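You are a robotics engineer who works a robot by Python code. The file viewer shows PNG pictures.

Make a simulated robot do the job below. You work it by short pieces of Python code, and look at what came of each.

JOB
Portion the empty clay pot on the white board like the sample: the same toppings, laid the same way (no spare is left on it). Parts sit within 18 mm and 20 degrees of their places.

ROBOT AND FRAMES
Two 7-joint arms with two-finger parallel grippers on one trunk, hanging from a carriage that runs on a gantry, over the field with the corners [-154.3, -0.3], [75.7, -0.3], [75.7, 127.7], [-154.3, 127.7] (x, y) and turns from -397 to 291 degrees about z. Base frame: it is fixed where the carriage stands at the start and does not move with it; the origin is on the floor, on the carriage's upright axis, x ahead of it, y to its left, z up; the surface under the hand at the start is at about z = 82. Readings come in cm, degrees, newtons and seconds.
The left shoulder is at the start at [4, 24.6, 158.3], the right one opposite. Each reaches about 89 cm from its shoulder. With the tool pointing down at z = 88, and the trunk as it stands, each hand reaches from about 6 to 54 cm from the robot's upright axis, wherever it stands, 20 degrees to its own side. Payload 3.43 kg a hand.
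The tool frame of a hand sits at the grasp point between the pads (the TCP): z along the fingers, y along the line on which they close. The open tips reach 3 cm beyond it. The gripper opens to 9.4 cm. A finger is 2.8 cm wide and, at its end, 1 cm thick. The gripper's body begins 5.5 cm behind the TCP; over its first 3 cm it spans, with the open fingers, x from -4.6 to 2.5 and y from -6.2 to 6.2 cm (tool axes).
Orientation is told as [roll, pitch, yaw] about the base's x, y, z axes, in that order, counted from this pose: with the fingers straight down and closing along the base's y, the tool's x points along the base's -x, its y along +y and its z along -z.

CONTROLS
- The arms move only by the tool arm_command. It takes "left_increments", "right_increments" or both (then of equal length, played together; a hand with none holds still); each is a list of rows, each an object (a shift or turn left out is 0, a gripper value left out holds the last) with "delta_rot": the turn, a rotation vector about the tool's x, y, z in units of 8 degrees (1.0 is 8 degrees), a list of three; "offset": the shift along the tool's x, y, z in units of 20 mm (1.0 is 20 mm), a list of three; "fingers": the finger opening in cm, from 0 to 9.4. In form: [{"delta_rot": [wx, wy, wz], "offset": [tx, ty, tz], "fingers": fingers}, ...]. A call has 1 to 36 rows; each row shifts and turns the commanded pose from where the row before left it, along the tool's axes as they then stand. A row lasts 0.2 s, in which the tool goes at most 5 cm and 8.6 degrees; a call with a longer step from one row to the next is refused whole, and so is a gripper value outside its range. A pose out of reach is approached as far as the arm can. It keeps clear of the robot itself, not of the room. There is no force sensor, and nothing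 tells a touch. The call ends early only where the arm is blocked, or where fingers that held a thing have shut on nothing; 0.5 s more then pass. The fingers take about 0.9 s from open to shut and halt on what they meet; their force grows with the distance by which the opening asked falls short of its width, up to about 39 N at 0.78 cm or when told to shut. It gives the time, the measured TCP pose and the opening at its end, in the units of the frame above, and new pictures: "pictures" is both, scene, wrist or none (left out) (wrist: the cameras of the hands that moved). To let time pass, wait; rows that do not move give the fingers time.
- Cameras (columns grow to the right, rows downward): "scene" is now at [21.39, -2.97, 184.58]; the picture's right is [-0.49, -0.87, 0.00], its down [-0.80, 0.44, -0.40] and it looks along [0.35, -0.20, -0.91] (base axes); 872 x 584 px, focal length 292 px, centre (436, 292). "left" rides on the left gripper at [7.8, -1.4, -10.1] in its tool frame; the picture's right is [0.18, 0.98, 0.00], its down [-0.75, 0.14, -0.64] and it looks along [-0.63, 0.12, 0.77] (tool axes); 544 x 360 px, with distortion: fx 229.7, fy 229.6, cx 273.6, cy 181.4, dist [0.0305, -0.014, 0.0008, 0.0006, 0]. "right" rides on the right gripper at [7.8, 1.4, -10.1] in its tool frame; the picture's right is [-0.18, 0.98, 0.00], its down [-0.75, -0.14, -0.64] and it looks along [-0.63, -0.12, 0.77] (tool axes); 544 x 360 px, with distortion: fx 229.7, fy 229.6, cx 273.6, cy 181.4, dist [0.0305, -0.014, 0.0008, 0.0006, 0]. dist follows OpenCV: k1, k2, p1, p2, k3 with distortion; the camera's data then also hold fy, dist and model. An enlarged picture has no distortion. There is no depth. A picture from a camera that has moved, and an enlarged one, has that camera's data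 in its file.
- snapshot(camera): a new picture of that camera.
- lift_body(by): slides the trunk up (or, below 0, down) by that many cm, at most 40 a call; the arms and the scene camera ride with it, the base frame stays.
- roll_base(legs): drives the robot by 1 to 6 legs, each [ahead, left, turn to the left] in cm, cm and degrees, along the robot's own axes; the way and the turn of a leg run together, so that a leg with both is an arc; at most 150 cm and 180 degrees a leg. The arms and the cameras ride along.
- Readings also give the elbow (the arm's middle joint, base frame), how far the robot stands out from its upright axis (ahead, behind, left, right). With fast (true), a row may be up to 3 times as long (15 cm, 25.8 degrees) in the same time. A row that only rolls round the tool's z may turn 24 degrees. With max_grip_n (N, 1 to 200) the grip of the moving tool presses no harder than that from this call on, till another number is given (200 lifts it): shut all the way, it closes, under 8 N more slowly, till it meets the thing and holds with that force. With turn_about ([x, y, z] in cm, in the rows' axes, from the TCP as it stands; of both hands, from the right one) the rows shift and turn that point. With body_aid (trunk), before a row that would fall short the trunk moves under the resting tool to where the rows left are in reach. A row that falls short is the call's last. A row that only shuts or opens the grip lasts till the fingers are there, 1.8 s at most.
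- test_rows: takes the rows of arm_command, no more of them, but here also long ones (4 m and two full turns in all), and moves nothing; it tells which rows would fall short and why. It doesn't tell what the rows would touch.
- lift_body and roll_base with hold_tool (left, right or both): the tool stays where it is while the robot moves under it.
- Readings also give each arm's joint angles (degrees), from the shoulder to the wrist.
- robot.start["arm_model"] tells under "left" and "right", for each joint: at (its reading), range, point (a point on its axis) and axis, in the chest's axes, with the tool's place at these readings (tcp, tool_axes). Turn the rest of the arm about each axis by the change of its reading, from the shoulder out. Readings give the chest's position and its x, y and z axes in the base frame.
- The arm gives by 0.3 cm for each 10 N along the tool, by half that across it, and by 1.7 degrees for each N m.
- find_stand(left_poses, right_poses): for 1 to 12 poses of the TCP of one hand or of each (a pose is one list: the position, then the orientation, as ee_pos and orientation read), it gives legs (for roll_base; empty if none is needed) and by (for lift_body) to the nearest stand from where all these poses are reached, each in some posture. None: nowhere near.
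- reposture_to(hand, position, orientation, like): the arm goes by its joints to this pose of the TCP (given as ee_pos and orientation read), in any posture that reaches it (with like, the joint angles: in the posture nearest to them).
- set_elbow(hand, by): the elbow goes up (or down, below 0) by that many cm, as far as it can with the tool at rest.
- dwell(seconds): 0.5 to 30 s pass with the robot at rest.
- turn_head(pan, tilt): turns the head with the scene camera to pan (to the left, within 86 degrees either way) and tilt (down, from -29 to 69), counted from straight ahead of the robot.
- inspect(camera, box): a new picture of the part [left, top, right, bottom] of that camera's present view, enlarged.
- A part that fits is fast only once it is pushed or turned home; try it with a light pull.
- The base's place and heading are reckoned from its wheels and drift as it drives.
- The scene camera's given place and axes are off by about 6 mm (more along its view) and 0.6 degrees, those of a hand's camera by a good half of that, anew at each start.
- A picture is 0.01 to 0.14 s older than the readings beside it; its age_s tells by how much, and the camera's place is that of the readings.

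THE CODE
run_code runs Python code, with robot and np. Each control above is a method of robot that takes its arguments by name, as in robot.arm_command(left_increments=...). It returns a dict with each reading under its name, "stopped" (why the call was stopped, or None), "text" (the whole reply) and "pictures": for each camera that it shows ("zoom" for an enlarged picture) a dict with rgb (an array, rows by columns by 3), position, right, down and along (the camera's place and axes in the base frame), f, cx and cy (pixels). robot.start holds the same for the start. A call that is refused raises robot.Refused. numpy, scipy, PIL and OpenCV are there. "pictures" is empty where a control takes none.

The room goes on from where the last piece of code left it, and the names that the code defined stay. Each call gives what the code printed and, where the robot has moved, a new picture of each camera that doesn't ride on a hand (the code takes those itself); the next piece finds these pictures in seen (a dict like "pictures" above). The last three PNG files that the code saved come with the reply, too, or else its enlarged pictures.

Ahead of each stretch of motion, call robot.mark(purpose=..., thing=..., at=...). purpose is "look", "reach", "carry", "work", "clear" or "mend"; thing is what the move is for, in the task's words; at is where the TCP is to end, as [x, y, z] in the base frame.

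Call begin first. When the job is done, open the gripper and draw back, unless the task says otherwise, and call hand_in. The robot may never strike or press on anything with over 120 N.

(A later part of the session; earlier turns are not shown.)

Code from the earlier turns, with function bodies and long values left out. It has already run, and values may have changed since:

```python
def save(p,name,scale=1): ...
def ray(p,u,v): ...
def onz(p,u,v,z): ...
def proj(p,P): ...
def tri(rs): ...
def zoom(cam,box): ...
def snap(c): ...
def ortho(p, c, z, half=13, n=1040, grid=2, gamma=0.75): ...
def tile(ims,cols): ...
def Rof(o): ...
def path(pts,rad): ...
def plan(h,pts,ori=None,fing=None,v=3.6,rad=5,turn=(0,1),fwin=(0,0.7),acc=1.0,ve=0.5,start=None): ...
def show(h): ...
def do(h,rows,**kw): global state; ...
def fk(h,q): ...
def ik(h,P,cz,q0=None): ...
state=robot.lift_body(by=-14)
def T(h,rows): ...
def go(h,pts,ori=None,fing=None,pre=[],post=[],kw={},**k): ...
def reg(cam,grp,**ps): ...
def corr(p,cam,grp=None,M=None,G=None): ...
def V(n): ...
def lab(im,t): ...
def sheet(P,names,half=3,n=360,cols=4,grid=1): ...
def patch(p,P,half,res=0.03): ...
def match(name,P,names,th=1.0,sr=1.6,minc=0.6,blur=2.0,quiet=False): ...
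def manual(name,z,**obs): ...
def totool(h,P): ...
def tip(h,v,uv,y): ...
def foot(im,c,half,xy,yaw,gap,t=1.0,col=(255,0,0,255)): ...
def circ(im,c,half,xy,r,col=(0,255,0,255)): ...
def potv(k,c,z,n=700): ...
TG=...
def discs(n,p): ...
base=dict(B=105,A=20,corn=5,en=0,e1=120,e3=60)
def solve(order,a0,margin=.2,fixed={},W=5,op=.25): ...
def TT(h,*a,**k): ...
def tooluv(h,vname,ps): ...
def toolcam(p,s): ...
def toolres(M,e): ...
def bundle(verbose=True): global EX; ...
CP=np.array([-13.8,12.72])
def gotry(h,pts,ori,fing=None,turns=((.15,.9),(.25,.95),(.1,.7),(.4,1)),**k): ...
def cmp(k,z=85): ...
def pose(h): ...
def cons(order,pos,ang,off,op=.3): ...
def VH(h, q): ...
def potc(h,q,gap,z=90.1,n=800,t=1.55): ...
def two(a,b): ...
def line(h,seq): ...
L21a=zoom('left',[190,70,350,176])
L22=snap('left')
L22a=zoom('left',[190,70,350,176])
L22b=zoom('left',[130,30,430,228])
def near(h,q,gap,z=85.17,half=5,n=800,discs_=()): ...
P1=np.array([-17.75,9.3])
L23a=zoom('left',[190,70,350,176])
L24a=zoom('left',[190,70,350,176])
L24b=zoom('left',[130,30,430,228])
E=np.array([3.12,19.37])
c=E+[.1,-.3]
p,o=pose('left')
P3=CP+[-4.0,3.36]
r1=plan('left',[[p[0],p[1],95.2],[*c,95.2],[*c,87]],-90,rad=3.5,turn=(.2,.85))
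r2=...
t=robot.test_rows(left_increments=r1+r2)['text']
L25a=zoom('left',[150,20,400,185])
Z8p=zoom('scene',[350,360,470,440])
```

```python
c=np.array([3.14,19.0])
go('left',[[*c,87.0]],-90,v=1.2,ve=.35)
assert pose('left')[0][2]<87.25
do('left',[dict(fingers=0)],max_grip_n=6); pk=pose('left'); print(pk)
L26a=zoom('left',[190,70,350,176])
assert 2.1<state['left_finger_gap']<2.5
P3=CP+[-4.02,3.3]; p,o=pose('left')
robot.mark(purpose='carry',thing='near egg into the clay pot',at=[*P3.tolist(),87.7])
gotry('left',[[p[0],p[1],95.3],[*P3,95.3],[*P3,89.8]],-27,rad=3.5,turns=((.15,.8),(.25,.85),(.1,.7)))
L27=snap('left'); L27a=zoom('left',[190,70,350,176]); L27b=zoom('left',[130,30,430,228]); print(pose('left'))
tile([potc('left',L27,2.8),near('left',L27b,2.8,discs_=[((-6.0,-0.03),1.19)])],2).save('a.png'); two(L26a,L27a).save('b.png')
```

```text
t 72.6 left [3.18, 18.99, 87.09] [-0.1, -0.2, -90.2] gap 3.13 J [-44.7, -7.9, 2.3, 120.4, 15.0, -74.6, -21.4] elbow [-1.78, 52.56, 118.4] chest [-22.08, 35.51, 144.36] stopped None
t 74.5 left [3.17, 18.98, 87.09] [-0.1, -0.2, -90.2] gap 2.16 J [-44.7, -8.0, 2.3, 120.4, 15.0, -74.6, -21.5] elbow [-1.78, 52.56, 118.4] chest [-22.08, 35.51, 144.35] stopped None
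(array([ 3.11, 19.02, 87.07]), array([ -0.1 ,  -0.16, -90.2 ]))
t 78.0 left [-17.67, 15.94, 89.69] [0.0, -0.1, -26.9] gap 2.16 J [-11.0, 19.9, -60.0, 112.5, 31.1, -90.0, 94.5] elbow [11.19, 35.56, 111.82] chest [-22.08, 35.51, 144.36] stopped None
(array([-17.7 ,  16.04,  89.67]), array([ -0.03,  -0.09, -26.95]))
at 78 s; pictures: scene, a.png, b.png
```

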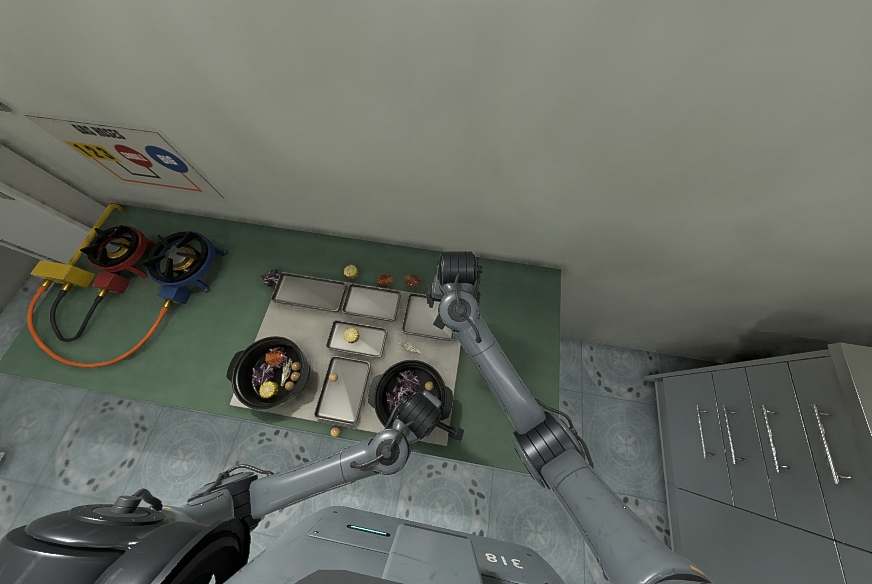

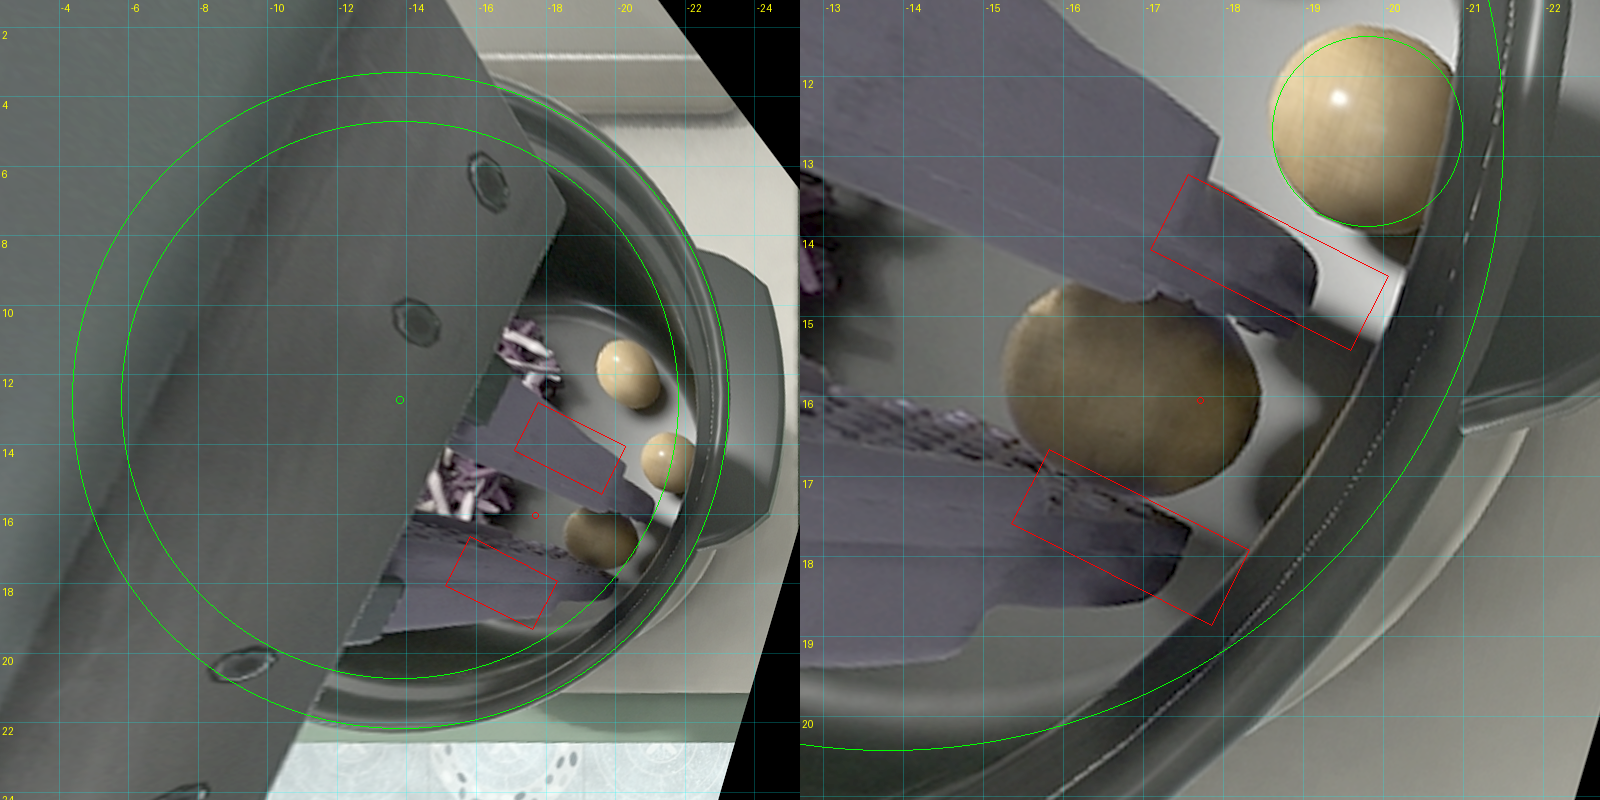

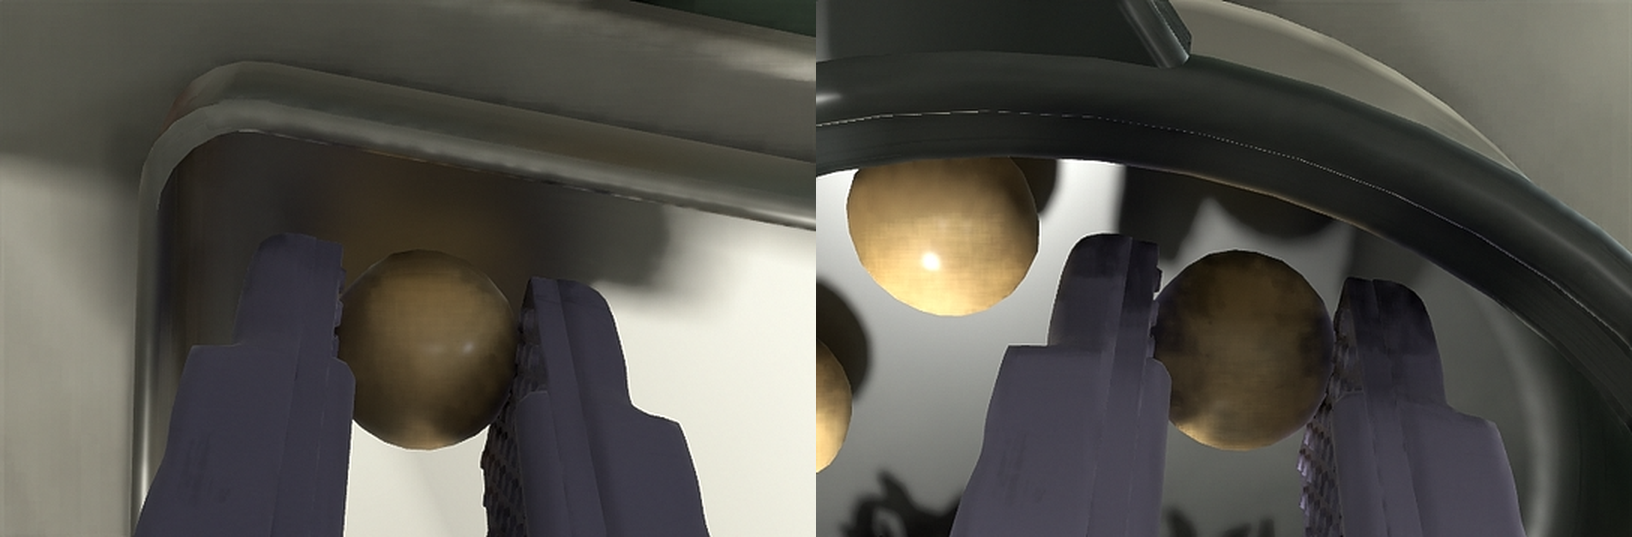

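```python
P3=np.array([-17.76,16.05])
go('left',[[*P3,87.72]],-27,v=.8,ve=.35); print(pose('left'))
L28a=zoom('left',[190,70,350,176])
assert pose('left')[0][2]<87.97
robot.mark(purpose='clear',thing='near egg',at=[*P3.tolist(),95])
do('left',[dict(fingers=2.75)])
L29a=zoom('left',[190,70,350,176]); L29b=zoom('left',[130,30,430,228])
two(L28a,L29a).save('a.png'); near('left',L29b,2.75,discs_=[((-6,0),1.19),(TG['e3'],1.19)]).save('b.png')
p,o=pose('left')
C=np.array([7.47,-1.34])
tile([ortho(V('Z0s'),(25.78,17.48),86.7,3,480,grid=1),ortho(V('Z0t'),C,85.8,3,480,grid=1),circ(foot(ortho(V('Z1e'),C,85.3,6,480,grid=1),C,6,C,-81,5.4),C,6,C,2.07)],3).save('c.png')
fx=dict(B=(4.1,0.88),A=(2.05,-3.85),e2=(-6.0,-0.03),e1=(-4.18,-3.77),e3=(-4.25,3.48))
solve(['B','A','e2','e1','e3','corn','en'],dict(base,e2=90),fixed=fx,margin=.3,op=.25)
```

```text
t 79.1 left [-17.94, 16.09, 87.74] [0.0, -0.1, -26.9] gap 2.16 J [-12.7, 17.9, -58.1, 108.8, 30.6, -86.7, 92.9] elbow [10.5, 36.46, 111.44] chest [-22.08, 35.51, 144.35] stopped None
(array([-17.94,  16.14,  87.7 ]), array([  0.01,  -0.08, -26.92]))
t 79.8 left [-17.97, 16.08, 87.74] [0.0, -0.1, -26.9] gap 2.76 J [-12.7, 17.9, -58.1, 108.8, 30.6, -86.7, 92.9] elbow [10.5, 36.46, 111.44] chest [-22.08, 35.51, 144.36] stopped None
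['B', 'A', 'e2', 'e1', 'e3', 'corn', 'en'] cost 0.02
   B [4.1  0.88] d0.48 a105 o-0.0 | A [ 2.05 -3.85] d0.25 a66 o0.0 | e2 [-6.   -0.03] d0.71 a79 o0.0 | e1 [-4.18 -3.77] d1.18 a96 o0.0 | e3 [-4.25  3.48] d0.73 a22 o0.0 | corn [0.42 4.71] d0.23 a10 o-0.2 | en [-1.81 -0.48] d0.25 a0 o0.3
    [(('corn', 'wall hi'), 0.29), (('corn', 'finger', 'B'), 0.3), (('en', 'e1'), 0.3), (('corn', 'finger', 'e3'), 0.3), (('en', 'finger', 'A'), 0.3), (('en', 'corn'), 0.3), (('corn', 'flat'), 0.3), (('corn', 'wall lo'), 0.34), (('en', 'e1'), 0.42), (('en', 'A'), 0.45), (('en', 'A'), 0.51), (('corn', 'B'), 0.71)]
at 80 s; pictures: scene, a.png, b.png, c.png
```

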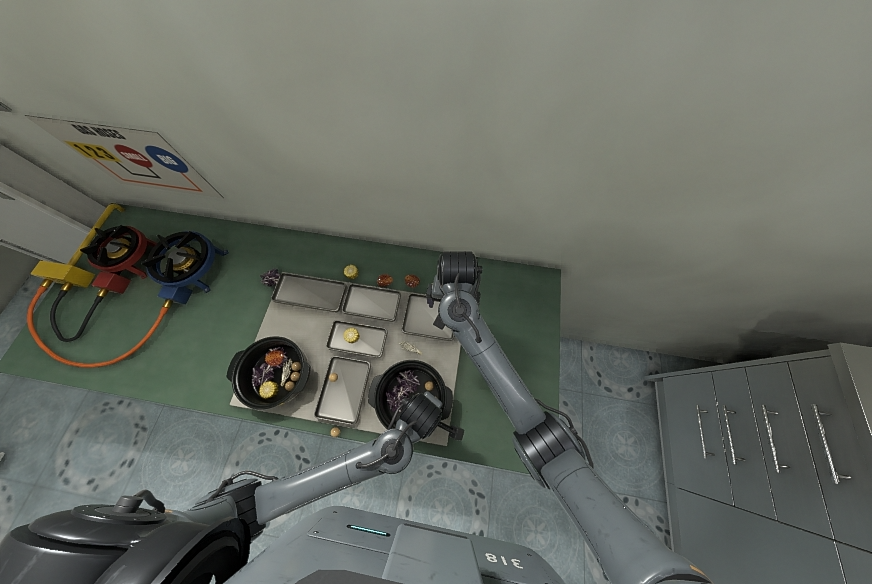

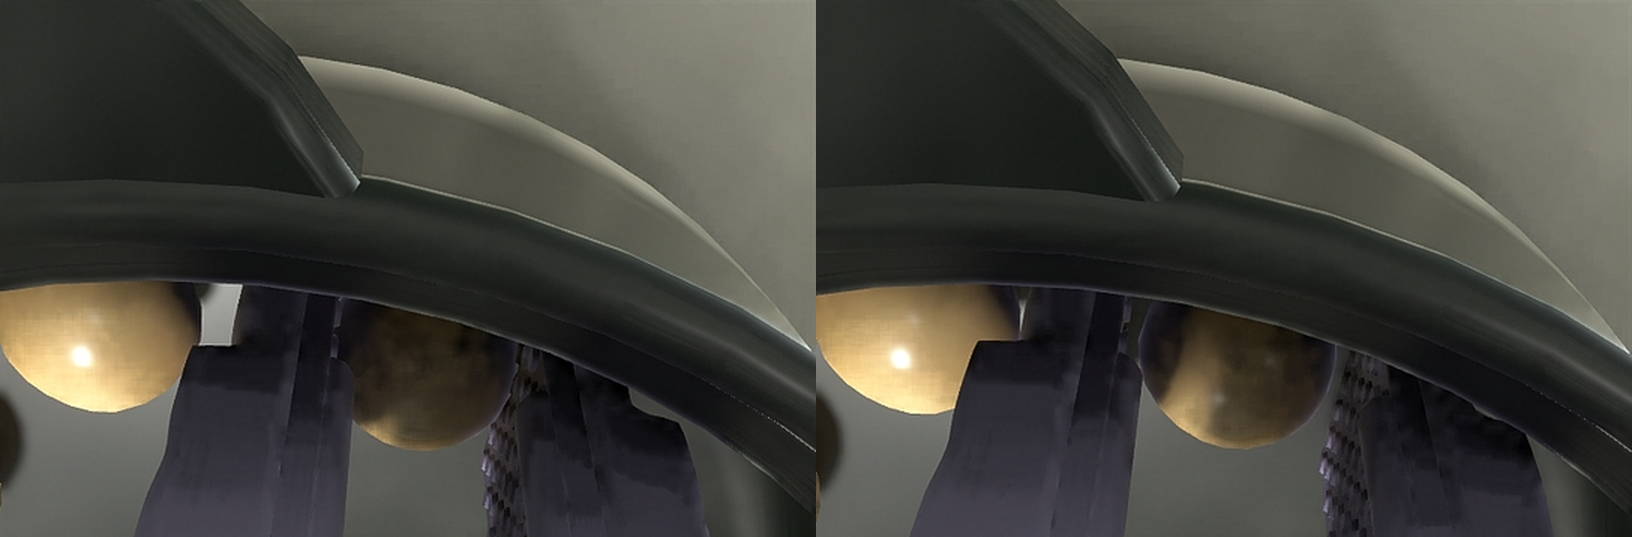

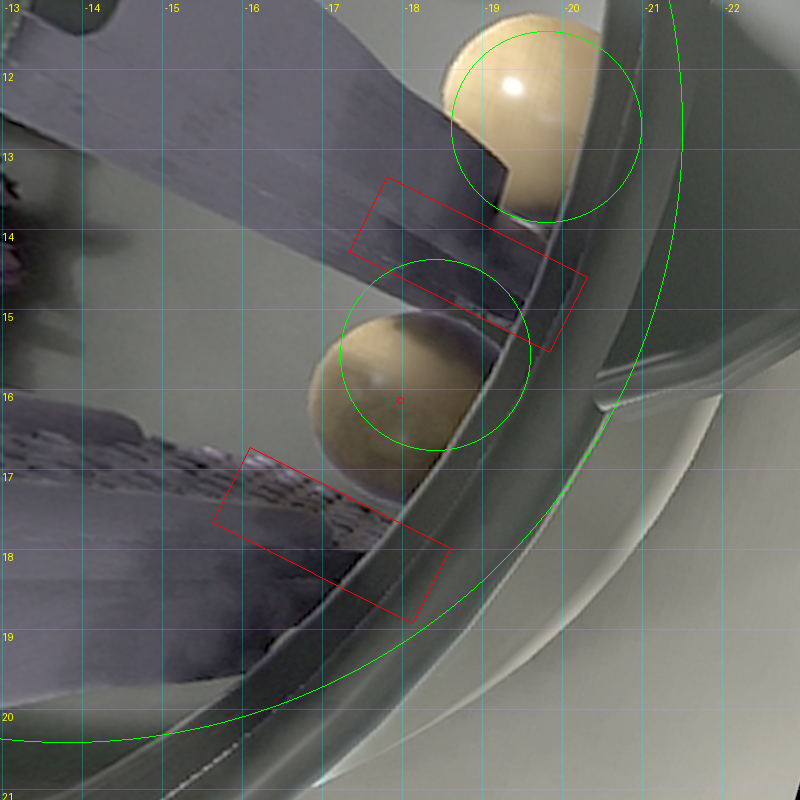

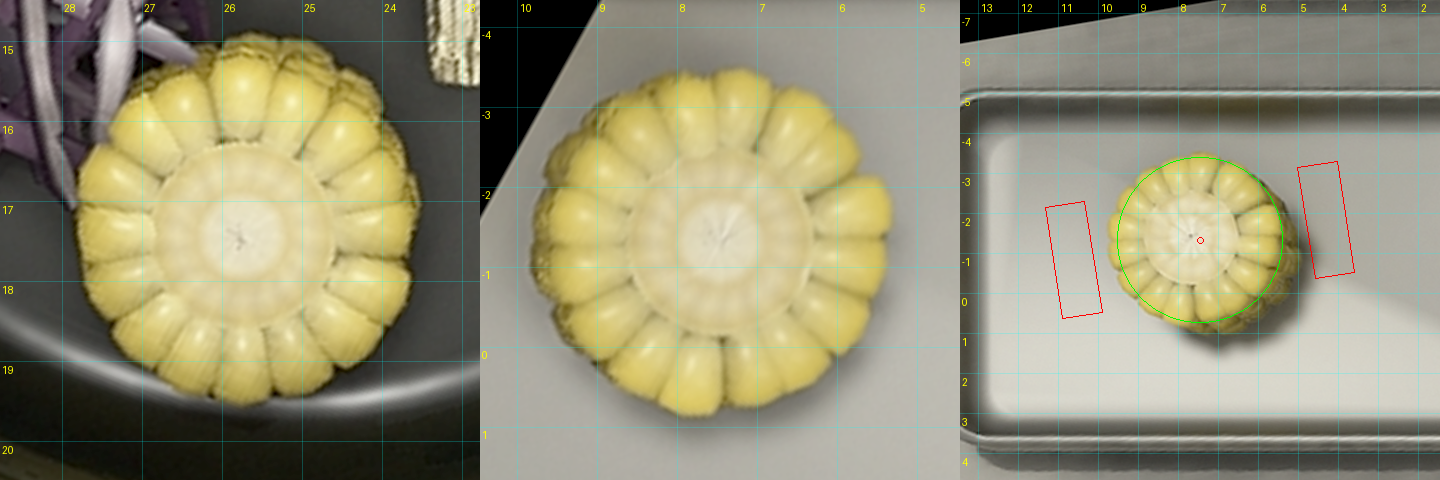

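```python
c=C+[.03,-.2]; p,o=pose('left'); PC=CP+[0.43,4.52]
r1=plan('left',[[p[0],p[1],95.2],[*c,95.2],[*c,87.45]],-80,rad=3.5,turn=(.2,.85))
r2=plan('left',[[*c,95.5],[*PC,95.5],[*PC,88.1]],-80,rad=3.5,start=(np.array([*c,87.45]),np.array([0,0,-80.])))
t=robot.test_rows(left_increments=r1+r2)['text']; print(len(r1),len(r2),t); assert 'every' in t
robot.mark(purpose='reach',thing='corn slice in the tray',at=[*c.tolist(),87.45])
gotry('left',[[p[0],p[1],95.2],[*c,95.2],[*c,90.3]],-80,5.5,fwin=(.35,1),rad=3.5,turns=((.2,.85),),ve=.35)
L30=snap('left'); L30a=zoom('left',[150,20,400,185]); print(pose('left'))
Z9p=zoom('scene',[350,360,470,440]); reg('scene','s3',Z9p=Z9p)
circ(foot(ortho(VH('left',L30a),c,85.8,4.5,700,grid=1),c,4.5,c,-80,5.5,1.05),c,4.5,C,2.07).save('a.png')
cmp('Z9p',85.2).save('b.png'); save(L30,'c.png',2)
```

```text
16 15 every row is in reach
t 83.5 left [7.88, -1.48, 90.32] [-0.2, 0.3, -80.1] gap 5.47 J [-9.9, -0.2, 5.5, 103.2, 16.2, -93.7, -11.2] elbow [2.4, 33.75, 110.5] chest [-22.08, 35.51, 144.36] stopped None
(array([ 7.75, -1.54, 90.35]), array([ -0.19,   0.34, -80.08]))
at 83 s; pictures: scene, a.png, b.png, c.png
```

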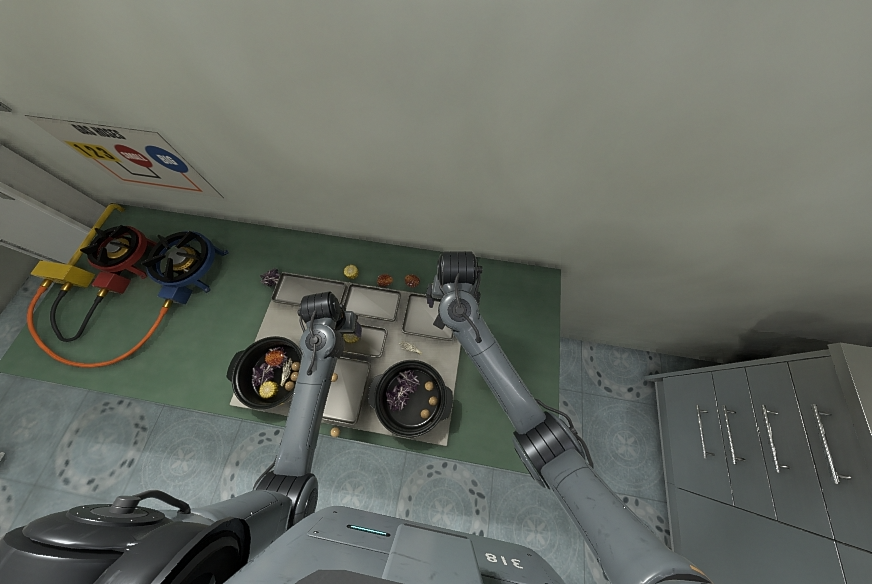

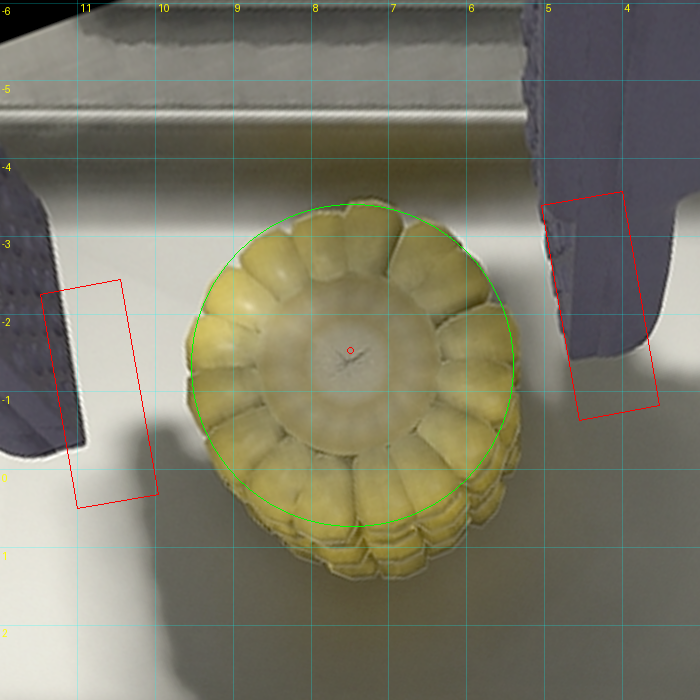

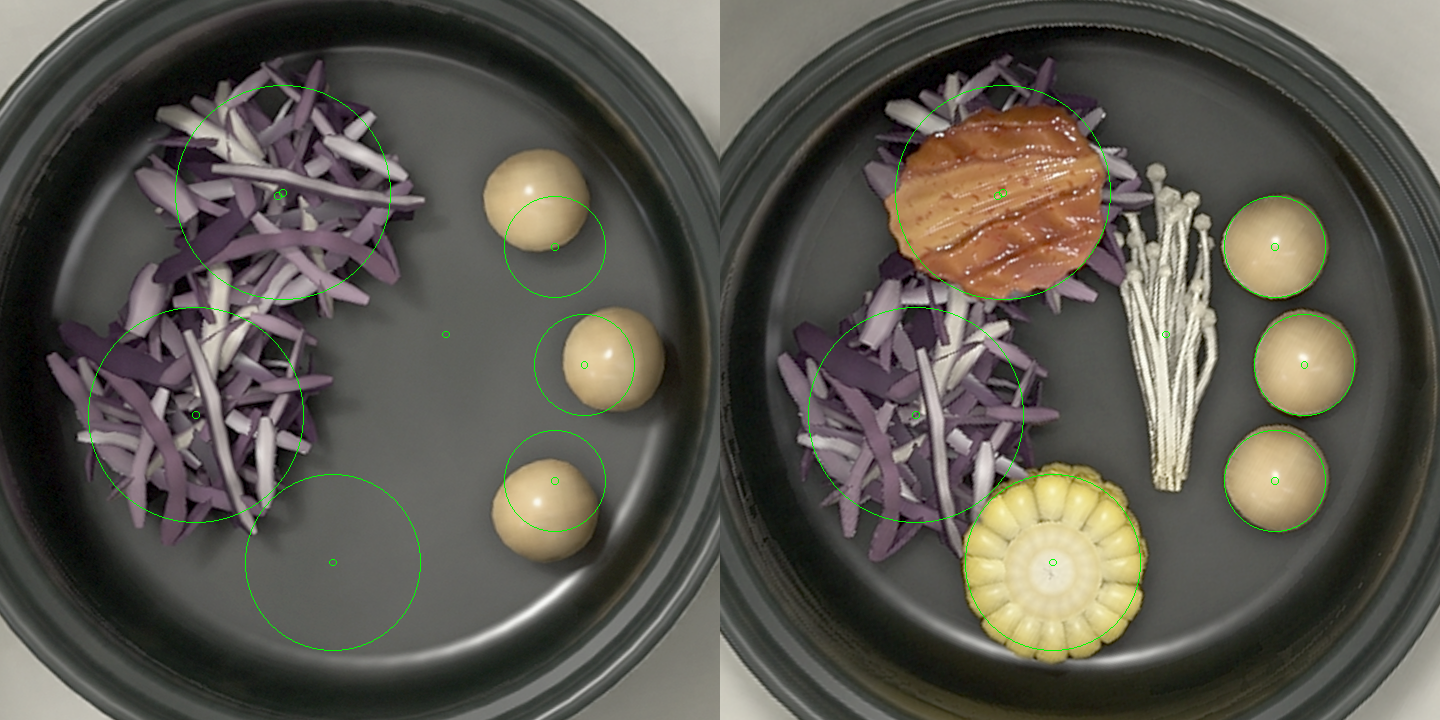

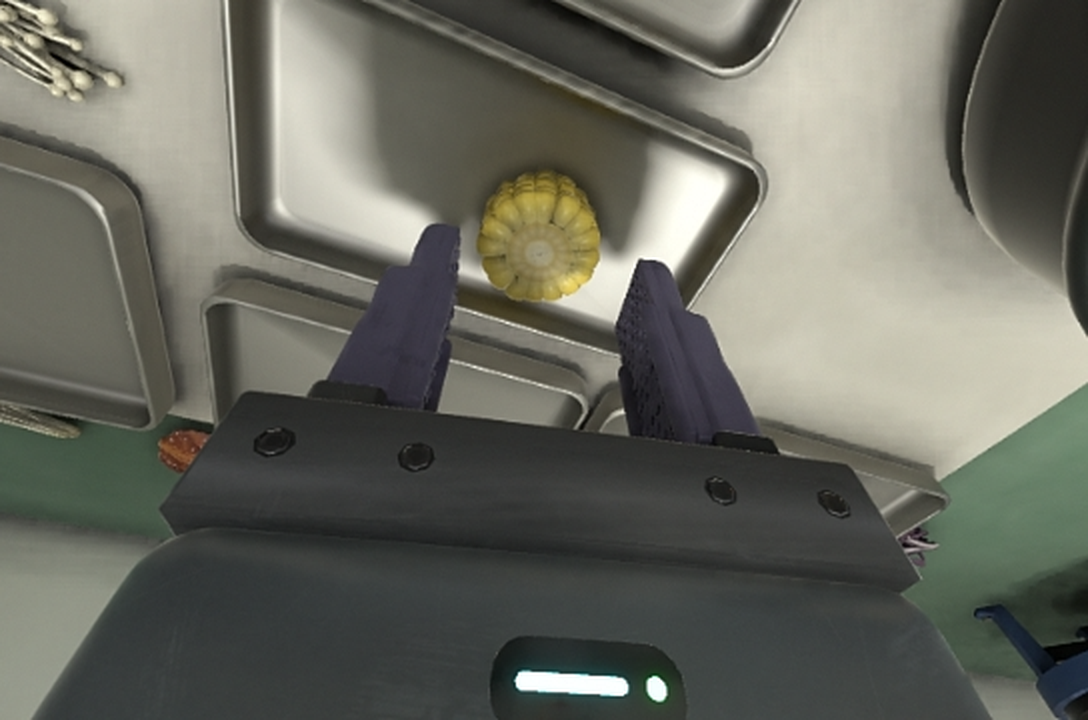

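```python
c=np.array([7.53,-1.56])
go('left',[[*c,87.45]],-80,v=1.2,ve=.35)
assert pose('left')[0][2]<87.7
do('left',[dict(fingers=0)],max_grip_n=10); pk=pose('left'); print(pk)
L31a=zoom('left',[190,70,350,176])
assert 3.6<state['left_finger_gap']<4.4
PC=CP+[0.4,4.55]; p,o=pose('left')
robot.mark(purpose='carry',thing='corn slice into the clay pot',at=[*PC.tolist(),88.1])
gotry('left',[[p[0],p[1],96],[*PC,96],[*PC,91]],-80,rad=3.5)
L32=snap('left'); L32a=zoom('left',[190,70,350,176]); L32b=zoom('left',[130,30,430,228]); print(pose('left'))
g=state['left_finger_gap']+.6
tile([potc('left',L32,g),near('left',L32b,g,half=6.5,discs_=[((-4.38,3.53),1.19),((4.1,.88),2.53)])],2).save('a.png'); two(L31a,L32a).save('b.png')
```

```text
t 84.6 left [7.51, -1.77, 87.57] [0.2, -0.1, -80.2] gap 5.47 J [-9.6, -1.1, 5.6, 98.5, 15.9, -88.6, -11.2] elbow [1.89, 33.75, 110.57] chest [-22.08, 35.51, 144.36] stopped None
t 86.2 left [7.51, -1.76, 87.56] [0.2, -0.1, -80.2] gap 4.03 J [-9.6, -1.1, 5.6, 98.4, 15.9, -88.5, -11.2] elbow [1.89, 33.75, 110.57] chest [-22.08, 35.51, 144.36] stopped None
(array([ 7.48, -1.7 , 87.54]), array([  0.2 ,  -0.12, -80.17]))
t 89.7 left [-13.54, 17.26, 91.0] [-0.2, -0.1, -79.6] gap 4.03 J [-20.1, 24.3, -48.9, 120.2, 14.8, -88.8, 49.3] elbow [14.28, 39.86, 113.72] chest [-22.08, 35.51, 144.35] stopped None
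(array([-13.49,  17.24,  90.97]), array([ -0.19,  -0.06, -79.61]))
at 90 s; pictures: scene, a.png, b.png
```

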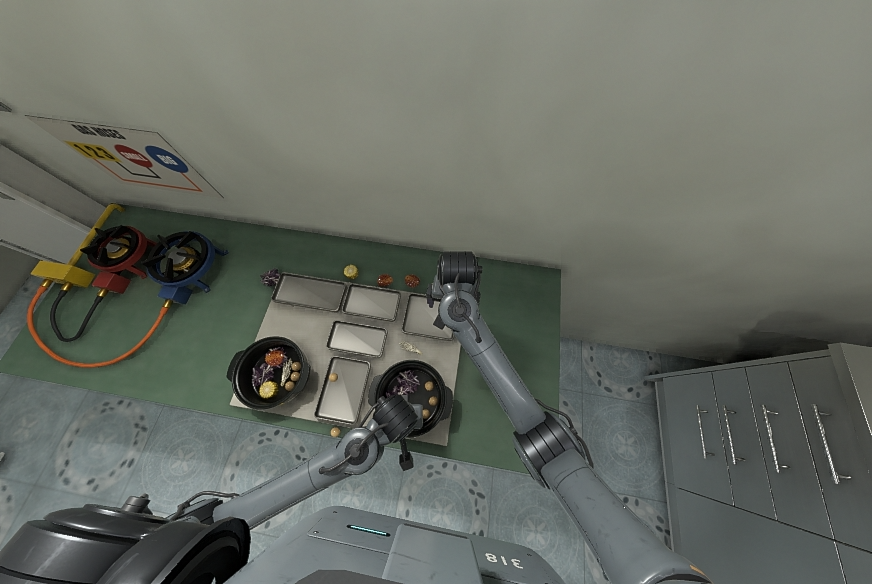

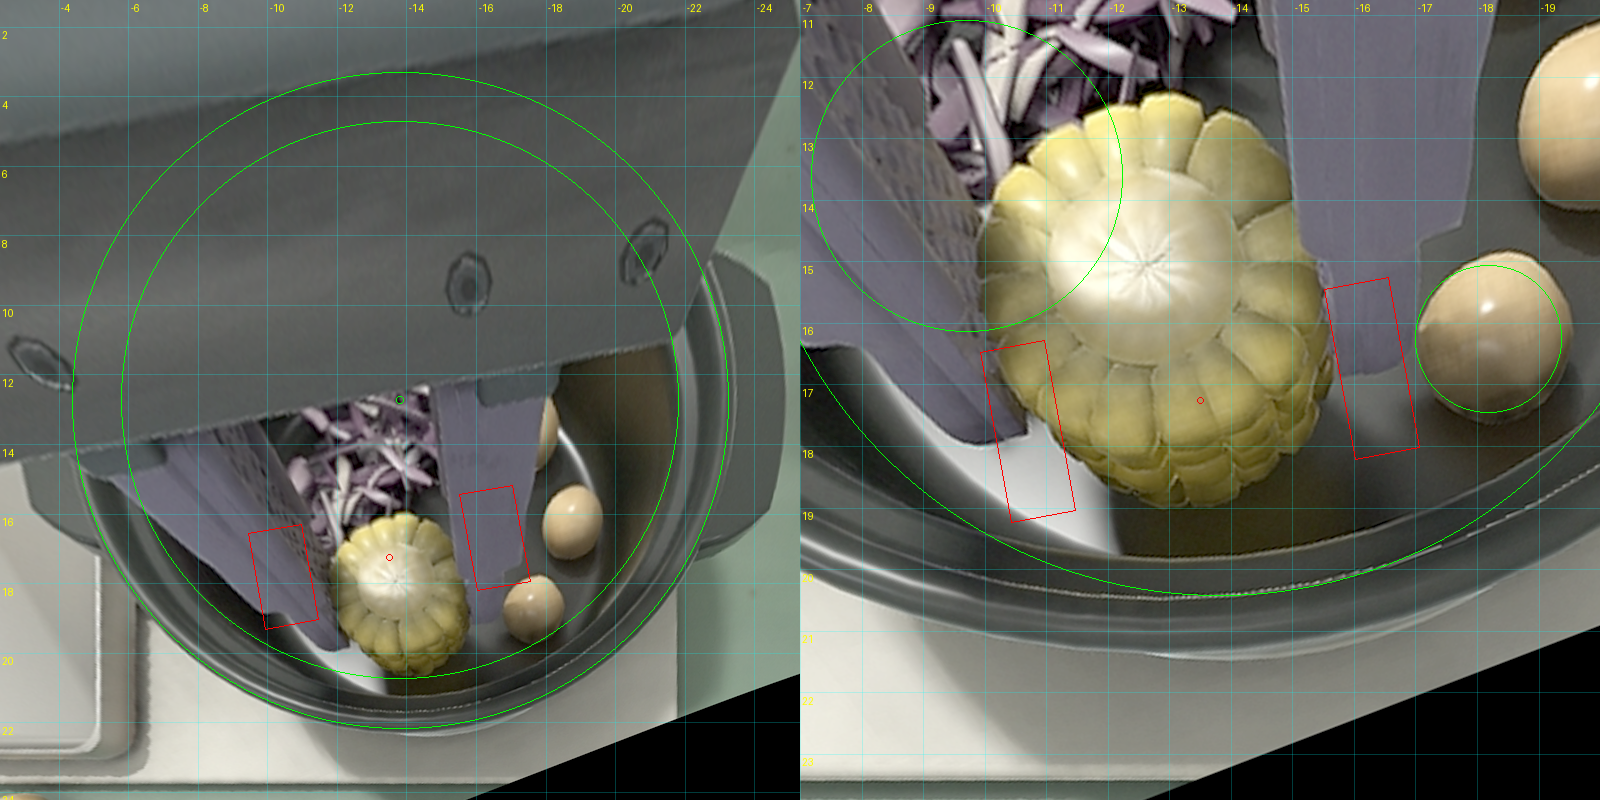

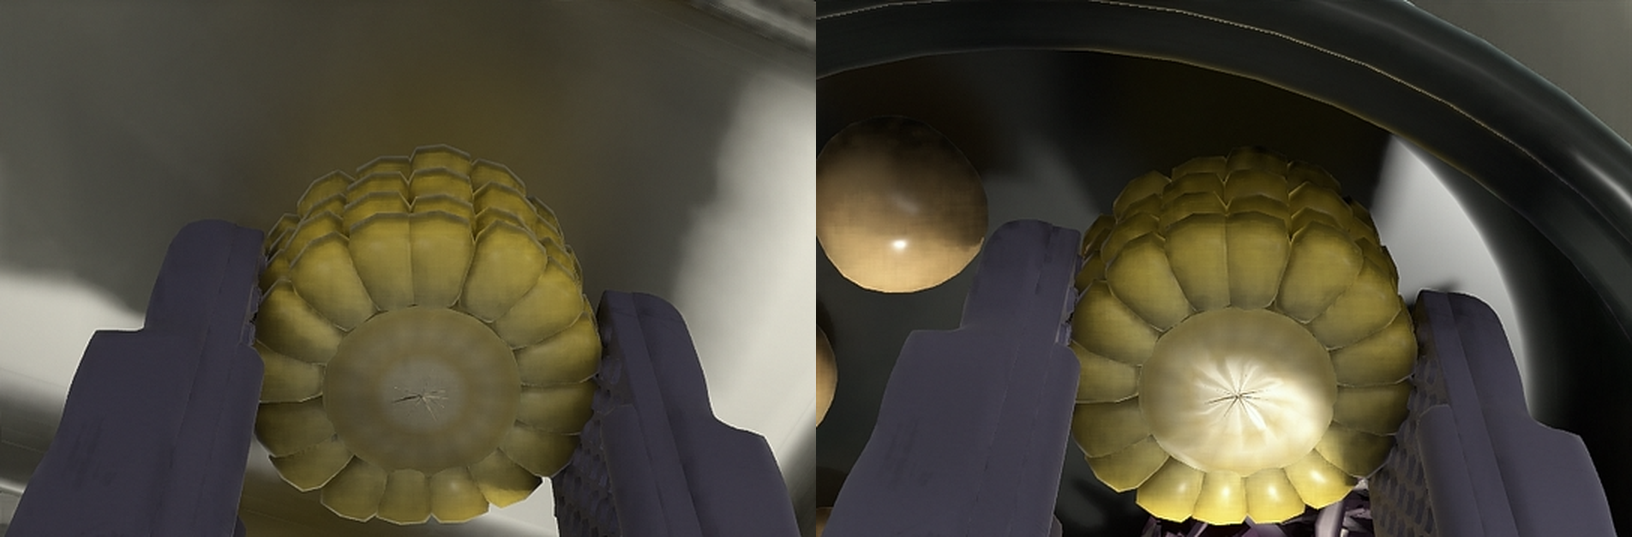

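```python
PC=np.array([-13.42,17.24])
go('left',[[*PC,88.2]],-80,v=1.0,ve=.35); print(pose('left'))
L33a=zoom('left',[190,70,350,176])
assert pose('left')[0][2]<88.45
robot.mark(purpose='clear',thing='corn slice',at=[*PC.tolist(),95])
do('left',[dict(fingers=4.65)])
L34a=zoom('left',[190,70,350,176]); two(L33a,L34a).save('a.png')
K=np.array([-6.48,-22.74])
tile([foot(ortho(V(k),K,82.5,5,480,grid=1),K,5,K,-110,6.6,1.05) for k in ('Z0u','Z3','R1a')]+[ortho(V(k),(27.06,8.79),86.5,5,480,grid=1) for k in ('Z0s','Z4s','L4k')],3).save('b.png')
p,o=pose('left'); PK=CP+TG['kim']
r1=plan('left',[[p[0],p[1],95.2],[-3,-6,95.2],[*K,92],[*K,85.2]],-110,rad=3.5,turn=(.2,.85))
r2=plan('left',[[*K,92],[-3,-8,95.2],[*PK,95.2],[*PK,89]],-73,rad=3.5,start=(np.array([*K,85.2]),np.array([0,0,-110.])))
print(len(r1),len(r2),robot.test_rows(left_increments=r1)['text']); print(robot.test_rows(left_increments=(r1+r2)[:36])['text'])
```

```text
t 90.7 left [-13.31, 17.42, 88.24] [-0.1, -0.1, -80.1] gap 4.03 J [-21.2, 22.6, -47.3, 115.5, 14.2, -84.6, 47.4] elbow [13.04, 40.57, 113.5] chest [-22.08, 35.52, 144.35] stopped None
(array([-13.31,  17.43,  88.2 ]), array([ -0.04,  -0.03, -80.1 ]))
t 91.5 left [-13.33, 17.41, 88.25] [-0.1, -0.1, -80.1] gap 4.67 J [-21.2, 22.7, -47.3, 115.5, 14.2, -84.6, 47.4] elbow [13.22, 40.89, 113.9] chest [-22.08, 35.51, 144.36] stopped None
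19 16 every row is in reach
every row is in reach
at 92 s; pictures: scene, a.png, b.png
```

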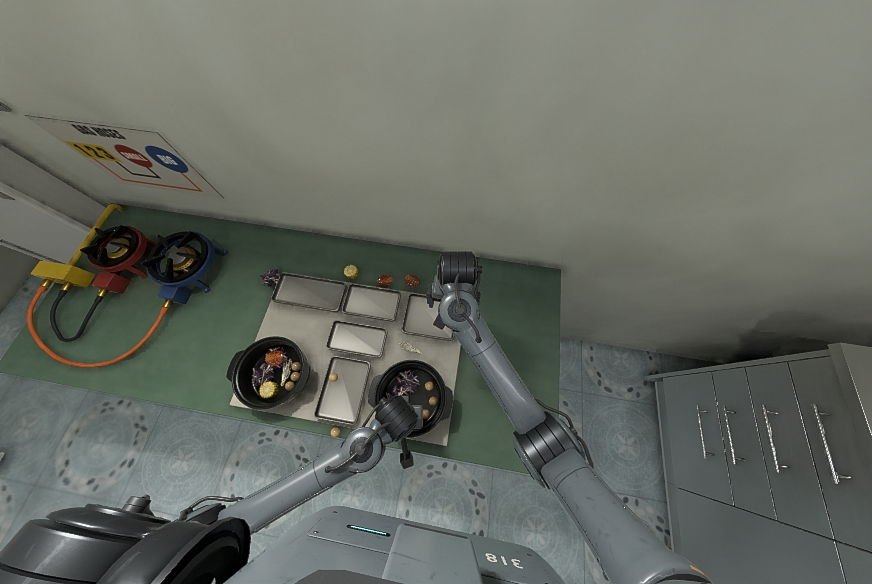

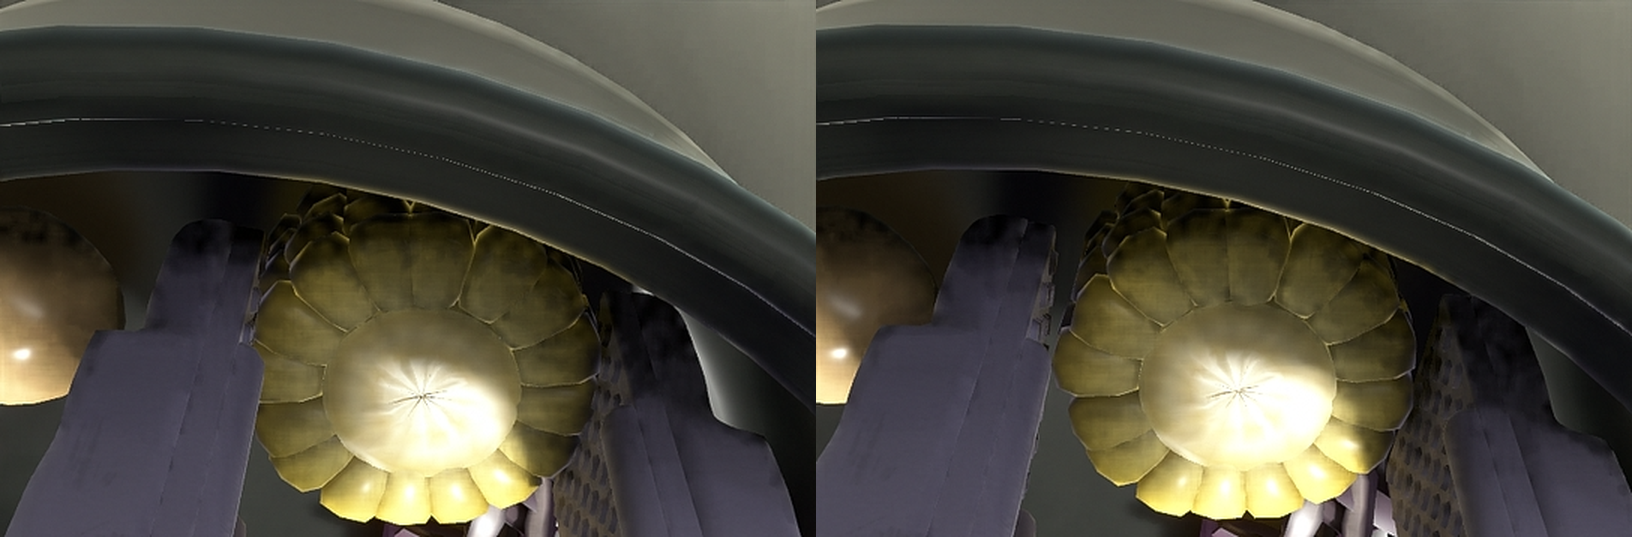

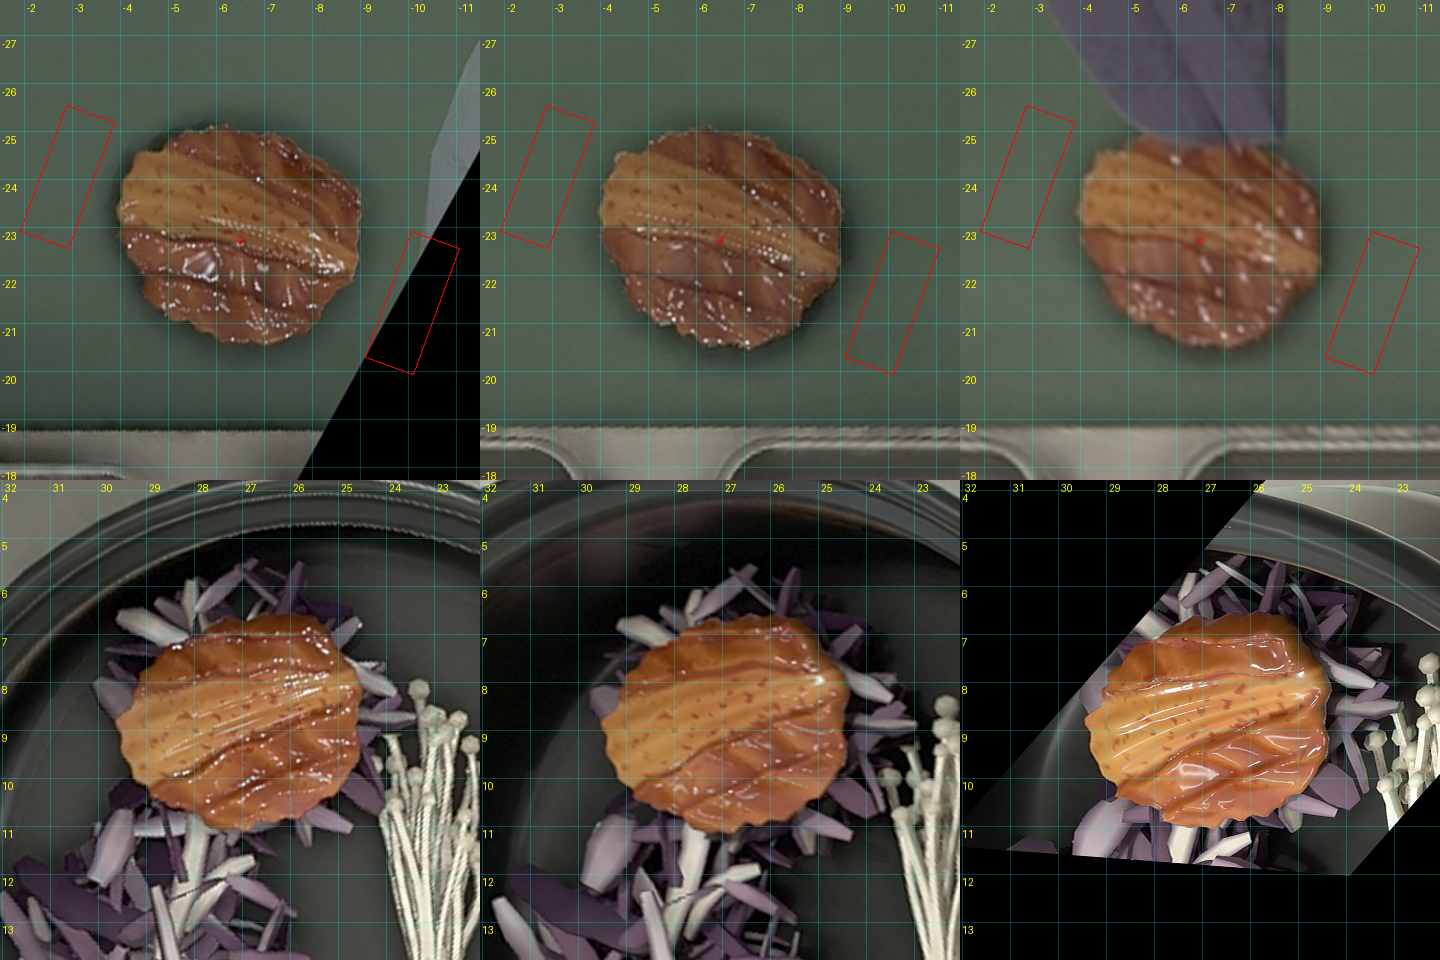

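```python
K=np.array([-6.5,-22.8]); p,o=pose('left')
robot.mark(purpose='reach',thing='kimchi piece on the counter',at=[*K.tolist(),85.1])
gotry('left',[[p[0],p[1],95.2],[-3.5,-6,95.2],[*K,92],[*K,88.2]],-110,6.6,fwin=(.35,1),rad=3.5,turns=((.2,.85),(.3,.9)),ve=.35)
L35=snap('left'); L35a=zoom('left',[170,40,380,179]); L35b=zoom('left',[330,90,544,231]); L35c=zoom('left',[0,0,220,145]); print(pose('left'))
reg('left','l35',L35=L35,L35a=L35a,L35b=L35b,L35c=L35c)
Z10p=zoom('scene',[350,360,470,440]); reg('scene','s3',Z10p=Z10p)
R4=snap('right'); R4a=zoom('right',[250,80,450,212]); reg('right','r4',R4=R4,R4a=R4a)
save(L35,'a.png',2); cmp('Z10p',85.2).save('b.png'); two(L35a,R4a).save('c.png')
```

```text
t 95.5 left [-6.77, -23.11, 88.25] [0.0, 0.2, -110.1] gap 6.56 J [30.9, -4.7, -7.6, 48.1, 0.2, -79.5, -10.8] elbow [-0.94, 11.04, 117.19] chest [-22.08, 35.5, 144.36] stopped None
(array([ -6.73, -23.1 ,  88.16]), array([  -0.04,    0.29, -110.12]))
at 96 s; pictures: scene, a.png, b.png, c.png
```

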